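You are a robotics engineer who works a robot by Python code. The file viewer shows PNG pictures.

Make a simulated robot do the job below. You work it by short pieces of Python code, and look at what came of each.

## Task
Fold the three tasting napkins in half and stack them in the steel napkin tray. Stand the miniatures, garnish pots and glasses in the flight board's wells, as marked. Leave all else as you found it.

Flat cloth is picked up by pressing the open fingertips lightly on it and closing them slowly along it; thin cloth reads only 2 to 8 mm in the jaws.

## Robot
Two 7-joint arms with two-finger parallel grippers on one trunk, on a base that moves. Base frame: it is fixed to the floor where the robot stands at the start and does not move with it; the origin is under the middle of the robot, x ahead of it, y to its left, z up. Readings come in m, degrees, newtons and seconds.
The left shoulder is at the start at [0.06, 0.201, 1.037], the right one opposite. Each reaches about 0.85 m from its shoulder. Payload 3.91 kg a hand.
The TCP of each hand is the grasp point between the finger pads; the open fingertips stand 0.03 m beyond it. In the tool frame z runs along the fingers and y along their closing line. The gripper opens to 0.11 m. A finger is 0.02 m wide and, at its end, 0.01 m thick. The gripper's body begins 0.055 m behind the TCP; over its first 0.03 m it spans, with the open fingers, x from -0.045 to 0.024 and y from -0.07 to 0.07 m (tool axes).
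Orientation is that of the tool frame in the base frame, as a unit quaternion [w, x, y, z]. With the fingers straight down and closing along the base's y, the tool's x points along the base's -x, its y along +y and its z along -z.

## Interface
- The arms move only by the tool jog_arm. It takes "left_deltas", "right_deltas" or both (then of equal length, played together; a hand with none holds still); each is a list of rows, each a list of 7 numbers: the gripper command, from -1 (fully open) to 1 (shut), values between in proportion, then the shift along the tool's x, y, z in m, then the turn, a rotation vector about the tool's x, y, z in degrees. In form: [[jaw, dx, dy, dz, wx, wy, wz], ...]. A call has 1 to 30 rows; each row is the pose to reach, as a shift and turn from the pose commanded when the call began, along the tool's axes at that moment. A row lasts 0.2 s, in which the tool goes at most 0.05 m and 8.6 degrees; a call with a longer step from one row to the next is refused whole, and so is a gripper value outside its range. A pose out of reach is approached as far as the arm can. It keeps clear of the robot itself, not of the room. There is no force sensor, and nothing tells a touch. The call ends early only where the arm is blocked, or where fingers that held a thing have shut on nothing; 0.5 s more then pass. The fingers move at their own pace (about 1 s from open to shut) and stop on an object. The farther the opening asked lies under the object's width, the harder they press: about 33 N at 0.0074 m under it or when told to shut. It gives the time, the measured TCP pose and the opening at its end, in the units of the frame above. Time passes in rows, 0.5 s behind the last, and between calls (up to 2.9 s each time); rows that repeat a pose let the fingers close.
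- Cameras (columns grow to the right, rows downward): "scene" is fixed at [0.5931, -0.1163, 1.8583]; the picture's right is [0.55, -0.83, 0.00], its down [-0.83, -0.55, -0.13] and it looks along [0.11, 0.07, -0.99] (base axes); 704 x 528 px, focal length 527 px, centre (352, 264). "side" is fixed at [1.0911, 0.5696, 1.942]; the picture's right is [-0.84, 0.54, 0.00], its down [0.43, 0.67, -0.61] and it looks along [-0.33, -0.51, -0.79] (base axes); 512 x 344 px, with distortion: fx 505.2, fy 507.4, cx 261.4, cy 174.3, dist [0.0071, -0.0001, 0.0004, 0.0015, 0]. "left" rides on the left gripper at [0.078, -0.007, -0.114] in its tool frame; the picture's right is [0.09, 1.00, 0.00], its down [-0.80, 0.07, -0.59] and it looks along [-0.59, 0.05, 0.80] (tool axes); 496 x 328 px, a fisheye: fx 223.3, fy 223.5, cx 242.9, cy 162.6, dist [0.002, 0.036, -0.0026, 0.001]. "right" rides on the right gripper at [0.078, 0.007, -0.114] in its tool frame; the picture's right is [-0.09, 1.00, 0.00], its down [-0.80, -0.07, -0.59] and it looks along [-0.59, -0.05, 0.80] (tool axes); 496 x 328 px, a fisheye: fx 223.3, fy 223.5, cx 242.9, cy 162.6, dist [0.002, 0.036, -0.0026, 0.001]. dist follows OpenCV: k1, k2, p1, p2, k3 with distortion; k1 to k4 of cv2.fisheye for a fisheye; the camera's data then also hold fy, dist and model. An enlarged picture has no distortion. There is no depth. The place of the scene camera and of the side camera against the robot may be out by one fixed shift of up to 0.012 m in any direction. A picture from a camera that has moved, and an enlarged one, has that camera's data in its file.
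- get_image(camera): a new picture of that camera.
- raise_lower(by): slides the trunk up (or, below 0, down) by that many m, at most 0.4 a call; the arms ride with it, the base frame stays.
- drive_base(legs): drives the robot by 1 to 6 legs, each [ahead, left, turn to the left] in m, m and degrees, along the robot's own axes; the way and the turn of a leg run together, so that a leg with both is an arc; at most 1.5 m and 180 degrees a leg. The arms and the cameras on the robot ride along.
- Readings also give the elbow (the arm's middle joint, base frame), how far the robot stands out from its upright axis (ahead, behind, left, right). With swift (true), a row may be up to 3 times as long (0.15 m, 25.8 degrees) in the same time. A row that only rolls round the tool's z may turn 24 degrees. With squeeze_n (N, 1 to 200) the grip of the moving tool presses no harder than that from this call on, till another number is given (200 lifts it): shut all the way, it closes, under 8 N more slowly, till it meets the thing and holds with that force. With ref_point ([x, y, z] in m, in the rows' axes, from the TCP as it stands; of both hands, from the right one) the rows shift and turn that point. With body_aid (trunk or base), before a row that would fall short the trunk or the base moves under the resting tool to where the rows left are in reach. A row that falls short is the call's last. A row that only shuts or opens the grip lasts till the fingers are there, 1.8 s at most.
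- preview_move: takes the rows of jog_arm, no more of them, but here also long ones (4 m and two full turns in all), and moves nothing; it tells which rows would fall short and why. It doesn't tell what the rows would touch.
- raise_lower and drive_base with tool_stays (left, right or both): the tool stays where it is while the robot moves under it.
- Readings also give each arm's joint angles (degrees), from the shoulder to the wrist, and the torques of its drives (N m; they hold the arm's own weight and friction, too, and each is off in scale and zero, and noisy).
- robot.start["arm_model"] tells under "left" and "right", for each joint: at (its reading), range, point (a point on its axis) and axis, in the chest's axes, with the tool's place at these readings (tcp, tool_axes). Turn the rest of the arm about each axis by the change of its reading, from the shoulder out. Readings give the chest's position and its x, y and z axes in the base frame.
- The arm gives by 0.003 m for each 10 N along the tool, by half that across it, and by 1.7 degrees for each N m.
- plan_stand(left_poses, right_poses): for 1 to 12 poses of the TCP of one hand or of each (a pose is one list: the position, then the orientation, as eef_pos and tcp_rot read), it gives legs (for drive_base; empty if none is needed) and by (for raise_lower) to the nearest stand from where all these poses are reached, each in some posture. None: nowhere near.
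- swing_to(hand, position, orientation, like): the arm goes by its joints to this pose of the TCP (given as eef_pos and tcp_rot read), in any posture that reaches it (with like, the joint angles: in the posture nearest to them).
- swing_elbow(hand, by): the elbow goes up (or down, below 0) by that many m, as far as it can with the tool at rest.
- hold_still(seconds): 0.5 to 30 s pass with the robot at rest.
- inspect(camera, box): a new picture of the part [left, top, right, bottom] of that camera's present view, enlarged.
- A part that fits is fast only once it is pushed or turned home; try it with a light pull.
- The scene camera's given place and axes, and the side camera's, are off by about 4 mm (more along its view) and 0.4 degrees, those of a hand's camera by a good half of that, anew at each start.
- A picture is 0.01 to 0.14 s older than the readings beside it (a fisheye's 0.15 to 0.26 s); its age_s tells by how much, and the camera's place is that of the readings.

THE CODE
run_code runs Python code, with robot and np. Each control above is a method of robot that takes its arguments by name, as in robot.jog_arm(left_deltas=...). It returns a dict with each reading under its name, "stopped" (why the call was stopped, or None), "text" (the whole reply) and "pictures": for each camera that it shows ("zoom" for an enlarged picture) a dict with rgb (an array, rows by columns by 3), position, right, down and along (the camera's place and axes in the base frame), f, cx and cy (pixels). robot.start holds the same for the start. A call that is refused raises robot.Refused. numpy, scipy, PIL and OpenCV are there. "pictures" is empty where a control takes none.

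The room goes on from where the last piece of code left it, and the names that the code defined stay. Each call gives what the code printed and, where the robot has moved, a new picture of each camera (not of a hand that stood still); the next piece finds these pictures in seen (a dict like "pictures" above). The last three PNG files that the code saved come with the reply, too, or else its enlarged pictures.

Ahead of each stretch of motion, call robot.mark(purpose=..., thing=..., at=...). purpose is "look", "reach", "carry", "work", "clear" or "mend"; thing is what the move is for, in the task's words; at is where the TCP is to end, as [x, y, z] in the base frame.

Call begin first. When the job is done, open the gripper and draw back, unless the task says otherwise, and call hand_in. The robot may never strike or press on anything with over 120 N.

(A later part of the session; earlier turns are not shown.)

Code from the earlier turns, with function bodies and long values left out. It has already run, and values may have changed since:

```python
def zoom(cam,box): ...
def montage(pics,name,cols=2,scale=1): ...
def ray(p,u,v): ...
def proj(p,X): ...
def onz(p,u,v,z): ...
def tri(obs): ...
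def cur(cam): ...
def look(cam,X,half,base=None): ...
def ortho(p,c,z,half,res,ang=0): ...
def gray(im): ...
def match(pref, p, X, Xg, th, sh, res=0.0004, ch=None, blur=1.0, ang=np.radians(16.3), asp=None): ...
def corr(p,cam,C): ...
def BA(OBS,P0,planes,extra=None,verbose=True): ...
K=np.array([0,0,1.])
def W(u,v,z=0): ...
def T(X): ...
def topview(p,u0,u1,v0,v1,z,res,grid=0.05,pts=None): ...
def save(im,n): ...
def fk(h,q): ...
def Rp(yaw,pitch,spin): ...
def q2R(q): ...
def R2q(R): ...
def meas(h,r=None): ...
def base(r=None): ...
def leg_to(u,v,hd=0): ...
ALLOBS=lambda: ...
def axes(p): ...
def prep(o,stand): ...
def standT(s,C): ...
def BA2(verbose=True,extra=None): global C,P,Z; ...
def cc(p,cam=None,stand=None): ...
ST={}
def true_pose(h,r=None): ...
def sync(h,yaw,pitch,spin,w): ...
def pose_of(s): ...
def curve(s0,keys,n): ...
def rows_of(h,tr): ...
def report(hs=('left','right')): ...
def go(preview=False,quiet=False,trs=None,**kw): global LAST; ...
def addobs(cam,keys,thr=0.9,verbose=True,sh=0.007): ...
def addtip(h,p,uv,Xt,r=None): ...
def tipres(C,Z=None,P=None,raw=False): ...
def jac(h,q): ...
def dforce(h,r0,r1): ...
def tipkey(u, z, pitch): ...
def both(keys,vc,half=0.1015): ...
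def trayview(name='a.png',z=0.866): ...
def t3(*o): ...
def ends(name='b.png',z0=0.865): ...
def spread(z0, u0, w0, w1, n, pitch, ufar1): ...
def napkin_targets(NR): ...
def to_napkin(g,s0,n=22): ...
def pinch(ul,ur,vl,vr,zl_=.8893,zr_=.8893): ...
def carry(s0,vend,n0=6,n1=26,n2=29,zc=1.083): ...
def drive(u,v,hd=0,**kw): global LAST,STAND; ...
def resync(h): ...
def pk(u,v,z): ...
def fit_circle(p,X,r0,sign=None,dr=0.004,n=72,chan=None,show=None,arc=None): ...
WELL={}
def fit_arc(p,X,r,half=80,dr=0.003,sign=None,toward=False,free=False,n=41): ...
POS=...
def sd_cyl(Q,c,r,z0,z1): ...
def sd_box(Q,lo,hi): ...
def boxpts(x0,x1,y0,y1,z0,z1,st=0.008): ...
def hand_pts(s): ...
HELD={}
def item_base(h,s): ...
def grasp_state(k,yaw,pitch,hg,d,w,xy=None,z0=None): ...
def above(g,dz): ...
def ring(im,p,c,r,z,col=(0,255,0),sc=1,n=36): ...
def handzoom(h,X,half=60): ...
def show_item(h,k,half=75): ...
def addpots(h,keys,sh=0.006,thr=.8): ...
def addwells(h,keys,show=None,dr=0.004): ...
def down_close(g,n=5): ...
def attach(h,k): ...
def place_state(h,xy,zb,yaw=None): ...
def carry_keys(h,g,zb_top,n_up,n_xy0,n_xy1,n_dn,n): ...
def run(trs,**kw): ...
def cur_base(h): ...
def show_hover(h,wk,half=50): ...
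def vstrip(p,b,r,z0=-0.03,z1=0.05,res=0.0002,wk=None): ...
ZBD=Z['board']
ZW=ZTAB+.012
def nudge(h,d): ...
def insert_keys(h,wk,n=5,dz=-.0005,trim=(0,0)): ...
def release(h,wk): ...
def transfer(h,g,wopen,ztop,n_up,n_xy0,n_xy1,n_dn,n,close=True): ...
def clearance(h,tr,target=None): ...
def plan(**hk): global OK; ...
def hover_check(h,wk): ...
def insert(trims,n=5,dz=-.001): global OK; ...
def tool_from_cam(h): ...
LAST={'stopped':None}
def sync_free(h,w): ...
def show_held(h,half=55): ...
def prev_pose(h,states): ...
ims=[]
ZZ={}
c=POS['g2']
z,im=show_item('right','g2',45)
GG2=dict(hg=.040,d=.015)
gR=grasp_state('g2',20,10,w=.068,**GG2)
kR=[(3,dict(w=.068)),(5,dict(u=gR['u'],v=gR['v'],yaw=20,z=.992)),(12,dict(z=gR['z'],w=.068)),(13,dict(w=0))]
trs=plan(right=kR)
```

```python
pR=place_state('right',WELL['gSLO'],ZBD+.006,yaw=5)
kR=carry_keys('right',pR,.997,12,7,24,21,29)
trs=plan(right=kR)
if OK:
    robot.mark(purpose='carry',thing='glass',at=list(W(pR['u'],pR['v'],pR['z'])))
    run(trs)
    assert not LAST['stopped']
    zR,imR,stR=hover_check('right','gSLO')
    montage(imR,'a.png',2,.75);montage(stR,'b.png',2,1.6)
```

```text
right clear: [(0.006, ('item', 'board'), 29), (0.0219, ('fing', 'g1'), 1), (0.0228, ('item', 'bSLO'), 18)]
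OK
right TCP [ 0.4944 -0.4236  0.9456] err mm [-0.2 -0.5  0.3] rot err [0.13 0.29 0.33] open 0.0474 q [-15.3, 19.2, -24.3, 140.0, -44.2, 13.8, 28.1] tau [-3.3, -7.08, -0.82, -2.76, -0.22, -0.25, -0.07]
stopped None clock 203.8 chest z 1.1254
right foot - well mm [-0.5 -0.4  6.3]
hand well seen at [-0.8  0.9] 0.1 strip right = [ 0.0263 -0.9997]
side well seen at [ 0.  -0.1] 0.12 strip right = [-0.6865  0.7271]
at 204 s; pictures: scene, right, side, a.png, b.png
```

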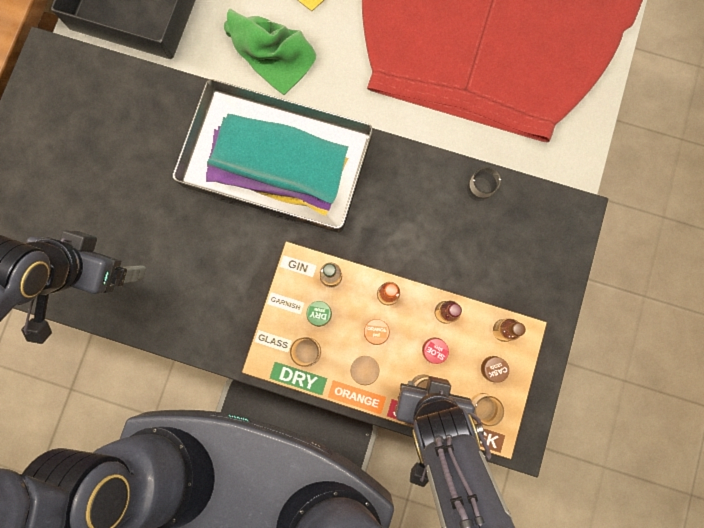

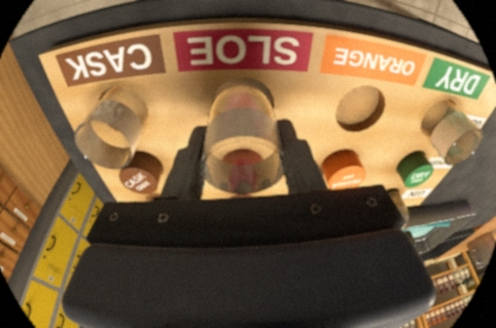

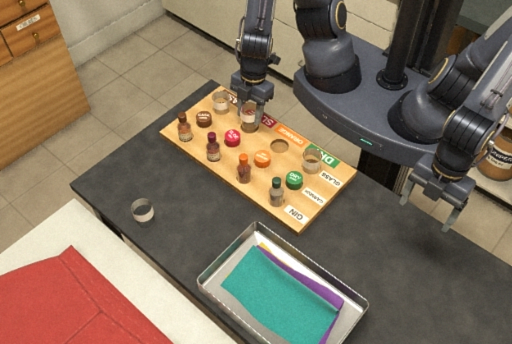

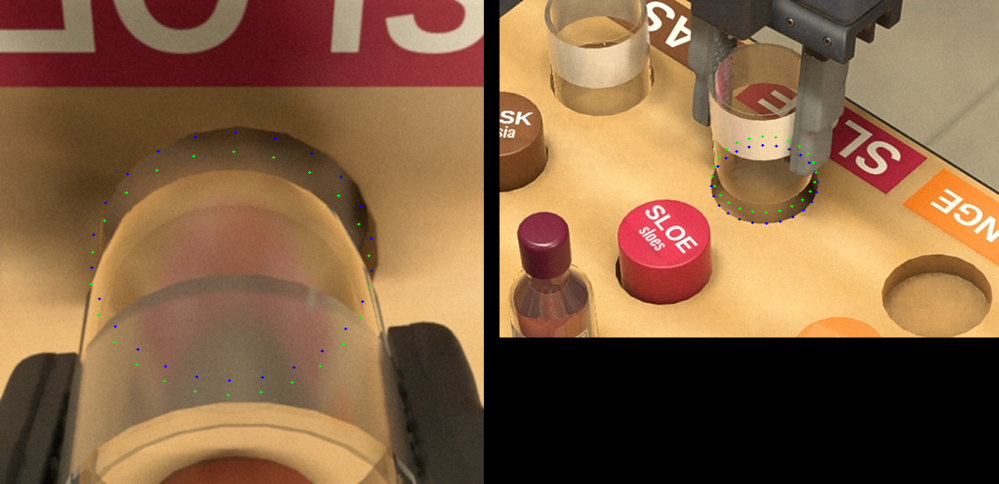

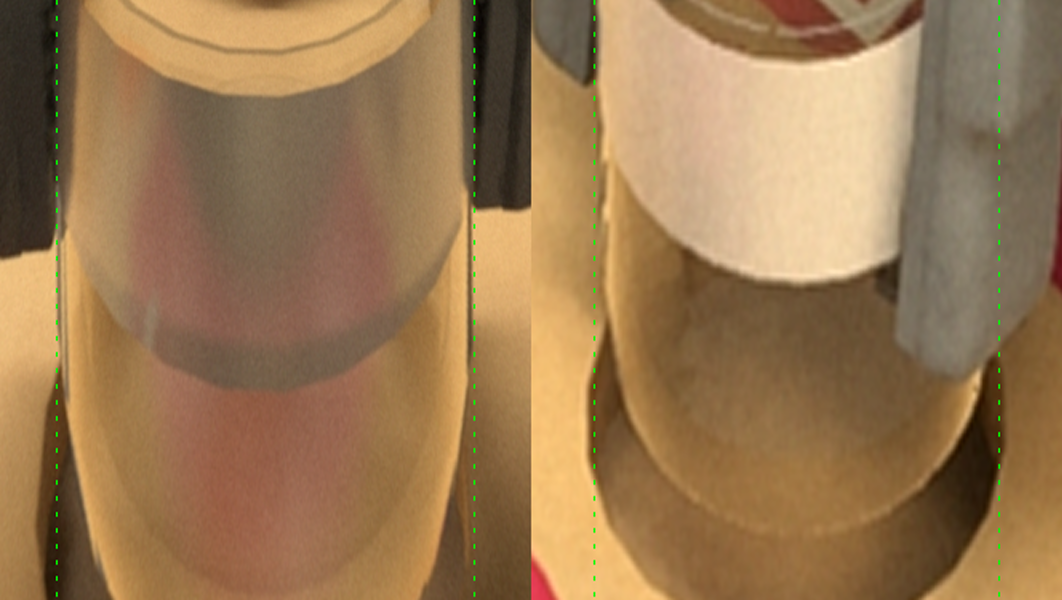

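```python
robot.mark(purpose='carry',thing='glass',at=list(W(pR['u'],pR['v'],pR['z']-.019)))
insert({'right':(1.6,1.3)},dz=-.0005)
if OK:
    release('right','gSLO');resync('right')
    gR=grasp_state('g1',5,10,w=.072,**GG2)
    trs=plan(right=transfer('right',gR,.066,1.028,7,5,18,14,24))
    if OK:
        robot.mark(purpose='reach',thing='glass',at=list(W(gR['u'],gR['v'],gR['z'])))
        run(trs,squeeze_n=28)
        assert not LAST['stopped']
        attach('right','g1');resync('right')
        save(show_held('right',70),'a.png')
        save(look('side',W(*WELL['gSLO'])+K*.02,60)['rgb'],'b.png')
```

```text
right TCP [ 0.4958 -0.423   0.9258] err mm [-0.3 -1.2  0.5] rot err [0.13 0.29 0.33] open 0.0474 q [-17.5, 25.3, -28.9, 139.9, -47.0, 7.2, 31.3] tau [-3.69, -7.37, -1.19, -2.62, -0.2, -0.28, -0.06]
stopped None clock 205.1 chest z 1.1254
right force [ 0.8  0.3 -2.2] foot [ 0.4978 -0.4226  0.8707]
seated
right clear: [(0.0078, ('fing', 'g2'), 4), (0.0108, ('fing', 'g1'), 20), (0.0128, ('fing', 'board'), 2)]
OK
right TCP [ 0.8861 -0.4237  0.9153] err mm [ 0.2 -1.3  1.5] rot err [ 0.01 -0.15 -0.16] open 0.0473 q [0.8, 70.4, -7.4, 40.3, -13.4, 58.7, -3.5] tau [-7.13, -18.66, -1.13, -6.48, -0.27, -0.32, -0.06]
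stopped None clock 211.7 chest z 1.1255
right g1 offset in tool [ 7.407   1.3024 55.869 ]
at 212 s; pictures: scene, right, side, a.png, b.png
```

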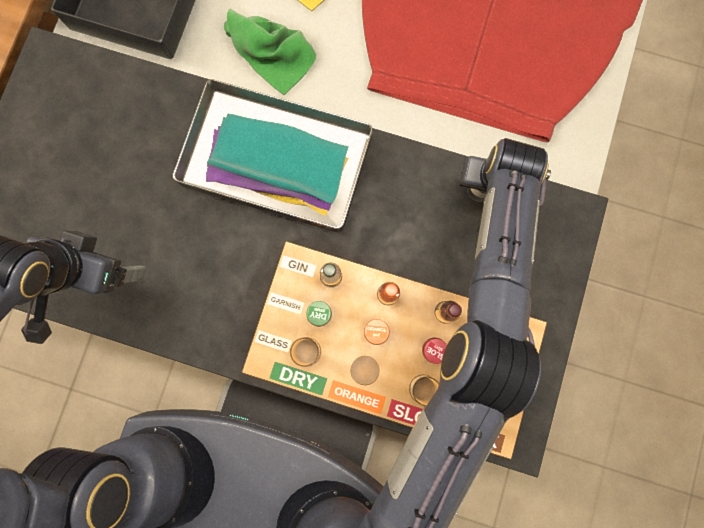

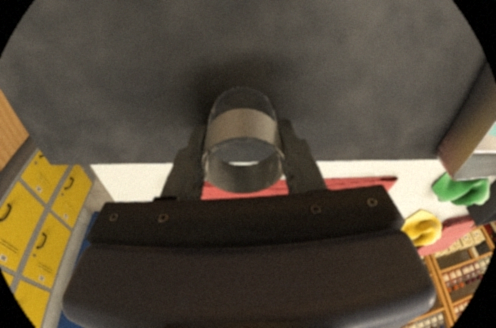

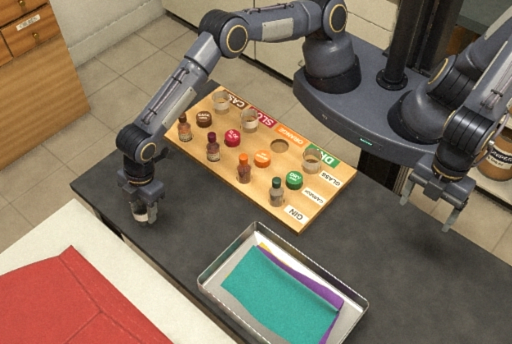

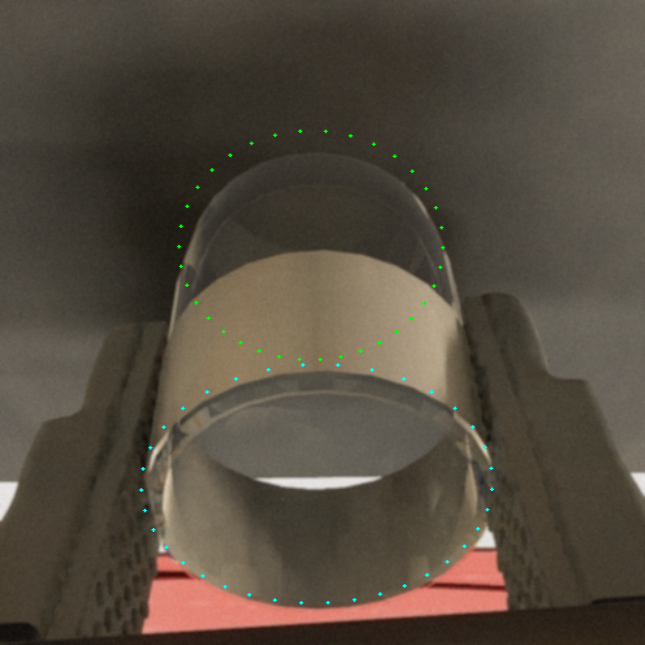

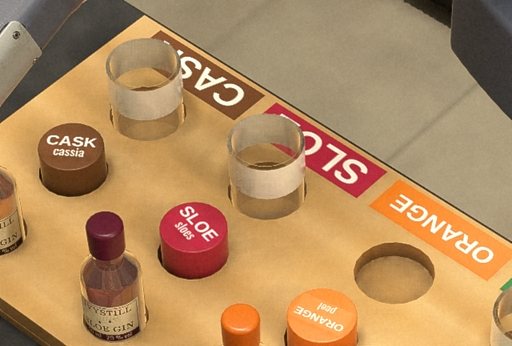

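```python
pR=place_state('right',WELL['gORA'],ZBD+.006,yaw=12)
kR=carry_keys('right',pR,.997,12,6,24,21,29)
trs=plan(right=kR)
if OK:
    robot.mark(purpose='carry',thing='glass',at=list(W(pR['u'],pR['v'],pR['z'])))
    run(trs)
    assert not LAST['stopped']
    zR,imR,stR=hover_check('right','gORA')
    montage(imR,'a.png',2,.75);montage(stR,'b.png',2,1.6)
```

```text
right clear: [(0.006, ('item', 'board'), 29), (0.0232, ('item', 'bORA'), 17)]
OK
right TCP [ 0.4941 -0.3122  0.9461] err mm [-0.1  1.2 -0.4] rot err [-0.12 -0.16 -0.11] open 0.0472 q [-36.8, 29.0, -20.0, 138.5, -46.5, 14.7, 50.9] tau [-3.53, -7.83, -1.01, -2.97, -0.24, -0.22, -0.08]
stopped None clock 217.8 chest z 1.1254
right foot - well mm [0.  1.1 5.6]
hand well seen at [-0.9  0.3] 0.12 strip right = [ 0.1357 -0.9908]
side well seen at [-0.2 -0.1] 0.09 strip right = [-0.619   0.7854]
at 218 s; pictures: scene, right, side, a.png, b.png
```

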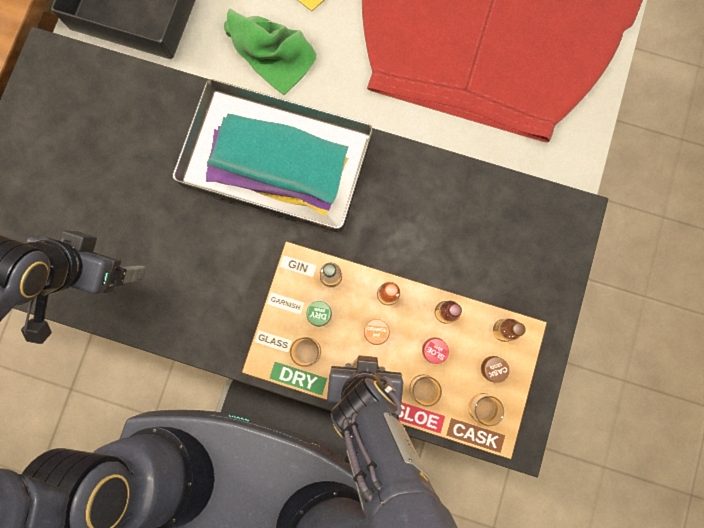

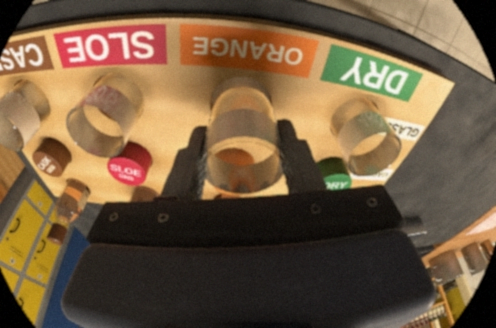

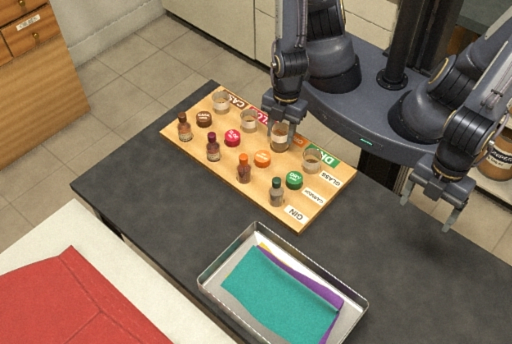

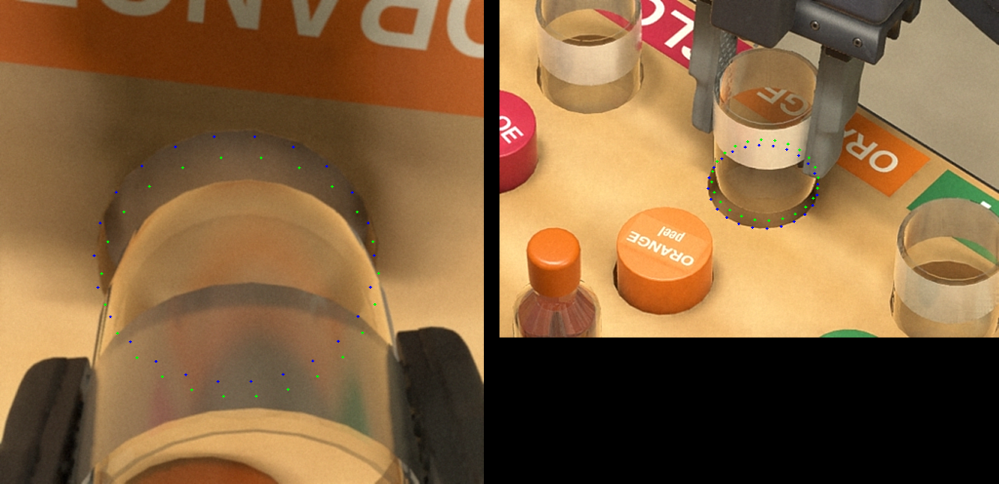

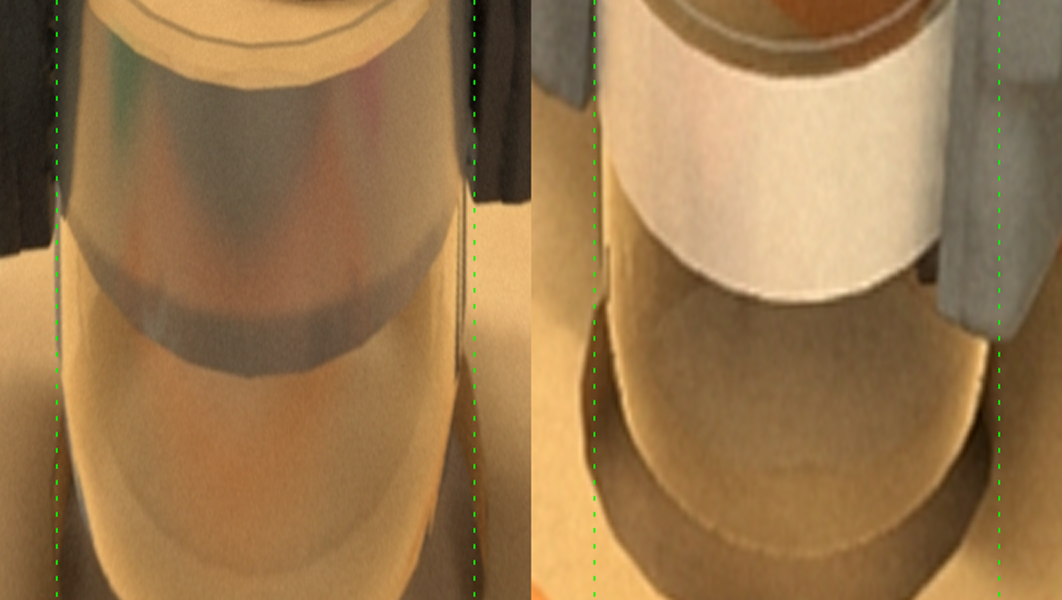

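```python
robot.mark(purpose='carry',thing='glass',at=list(W(pR['u'],pR['v'],pR['z']-.019)))
insert({'right':(.8,-1.4)},dz=-.0005)
if OK:
    release('right','gORA');resync('right');s=ST['right']
    kR=[(1,dict(w=.066,z=s['z'])),(5,dict(u=s['u'],v=s['v'],yaw=s['yaw'],w=.066)),(9,dict(z=1.04)),(18,dict(u=.50,v=-.62,yaw=-10,z=1.07,w=.09))]
    trs=plan(right=kR)
    if OK:
        robot.mark(purpose='clear',thing='glass',at=list(W(.50,-.62,1.07)))
        run(trs)
        save(look('side',W(.56,-.37,.90),115)['rgb'],'a.png')
        save(look('scene',W(.56,-.37,.90),170)['rgb'],'b.png')
        save(look('scene',W(.83,-.03,.88),115)['rgb'],'c.png')
```

```text
right TCP [ 0.4949 -0.314   0.9269] err mm [-0.2  0.8 -0.3] rot err [-0.11 -0.16 -0.22] open 0.0472 q [-39.4, 34.6, -25.1, 138.7, -49.2, 8.1, 53.8] tau [-3.8, -7.47, -1.43, -2.14, -0.28, -0.25, -0.05]
stopped None clock 219.0 chest z 1.1254
right force [ 1.4  0.5 -0. ] foot [ 0.4974 -0.3136  0.8706]
seated
right clear: [(0.0071, ('fing', 'g1'), 4), (0.0128, ('fing', 'board'), 2)]
OK
right TCP [ 0.501  -0.6206  1.0695] err mm [ 1.  -0.6 -0.5] rot err [-0.05  0.25  0.46] open 0.0902 q [-3.5, -1.9, -37.5, 115.0, -18.0, 47.2, -16.5] tau [-2.36, -4.49, 0.31, -5.54, -0.21, -0.3, -0.03]
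stopped None clock 223.2 chest z 1.1255
at 223 s; pictures: scene, right, side, a.png, b.png, c.png
```

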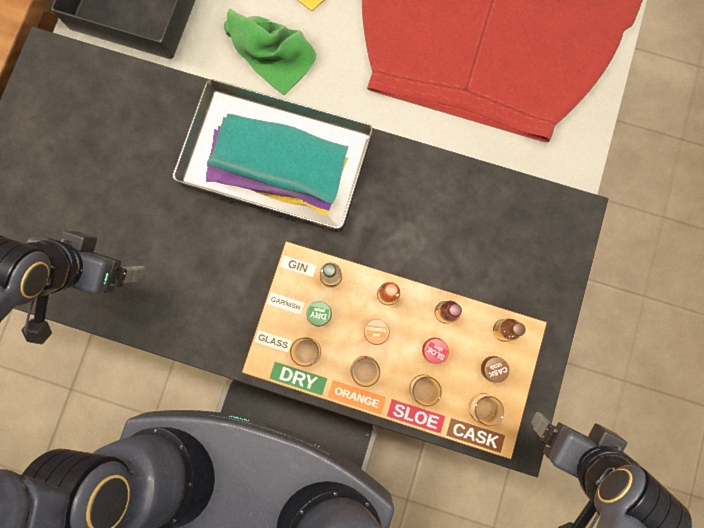

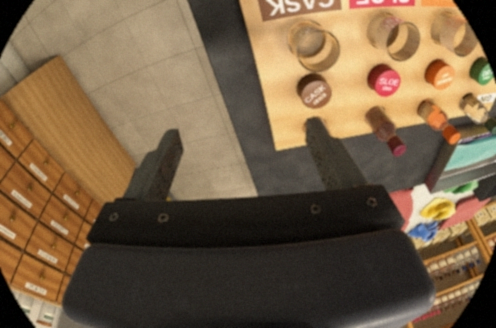

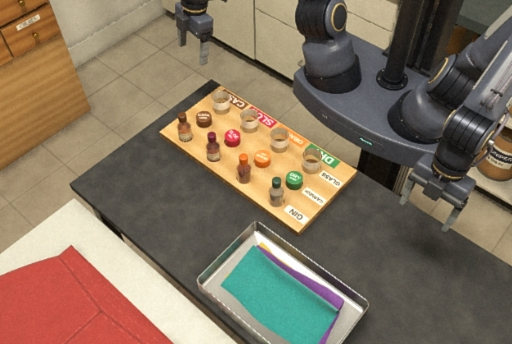

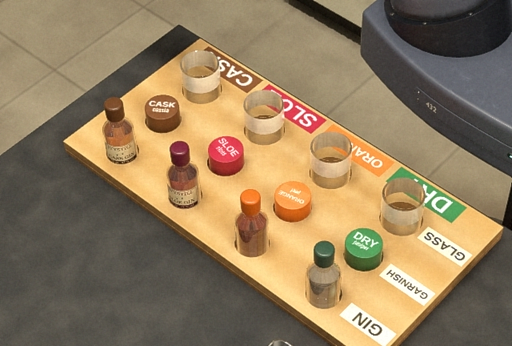

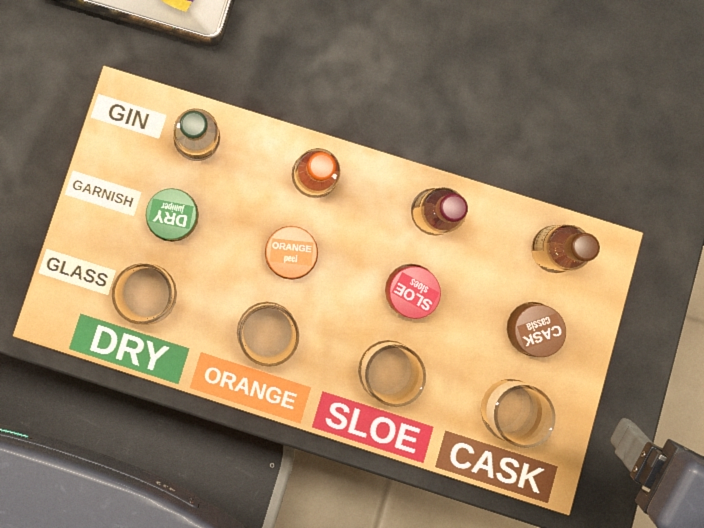

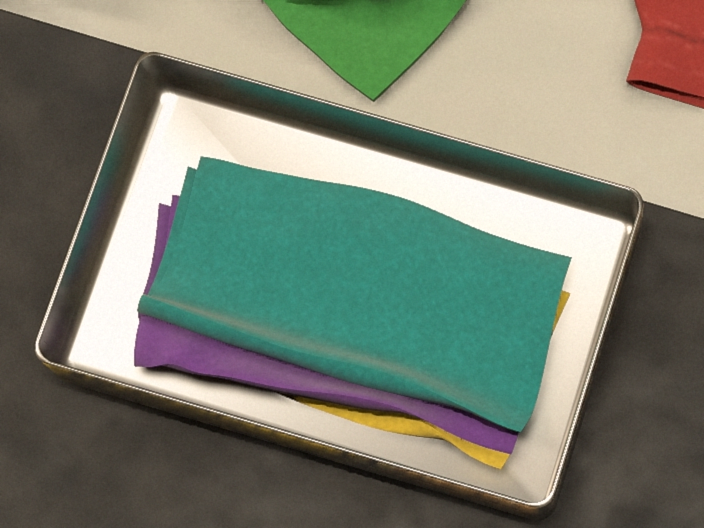

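```python
ims=[]
for col in('DRY','ORA','SLO','CAS'):
    z=look('side',W(*WELL['p'+col])+K*.03,56);im=z['rgb'].copy()
    for t,(r,hh) in dict(b=(.0115,.102),p=(.0215,.04),g=(.025,.063)).items():
        ring(im,cc(z),WELL[t+col],r,ZW+hh,(0,255,255),1,16)
    ims.append(im)
montage(ims,'a.png',2)
s0=robot.start['pictures']['scene']['rgb'];s1=seen['scene']['rgb']
montage([s0,s1],'b.png',2,.75)
```

```text
at 223 s; pictures: a.png, b.png
```

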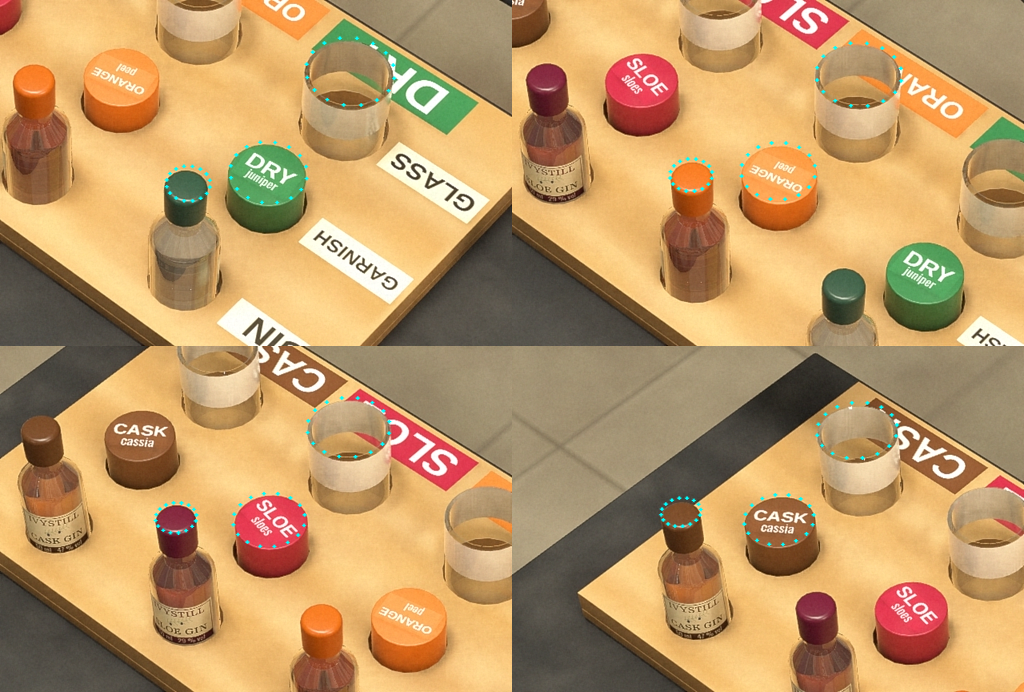

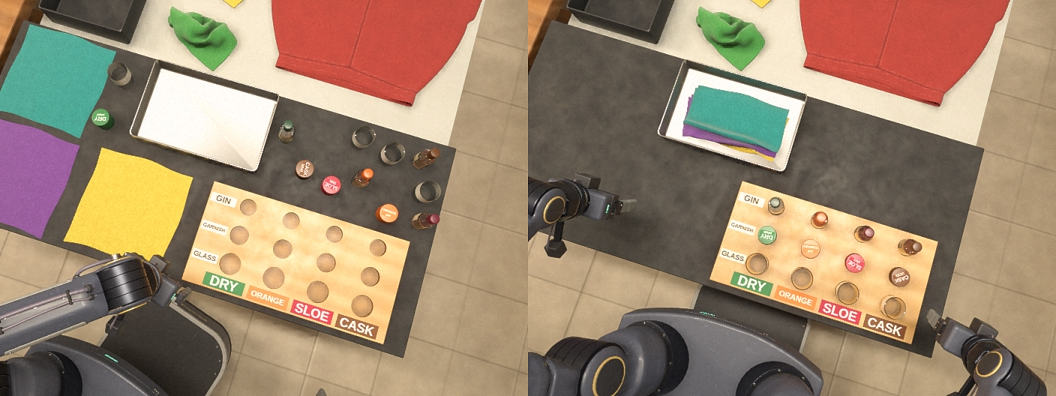

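Request:
hand_in()

```text
Handed in.
```

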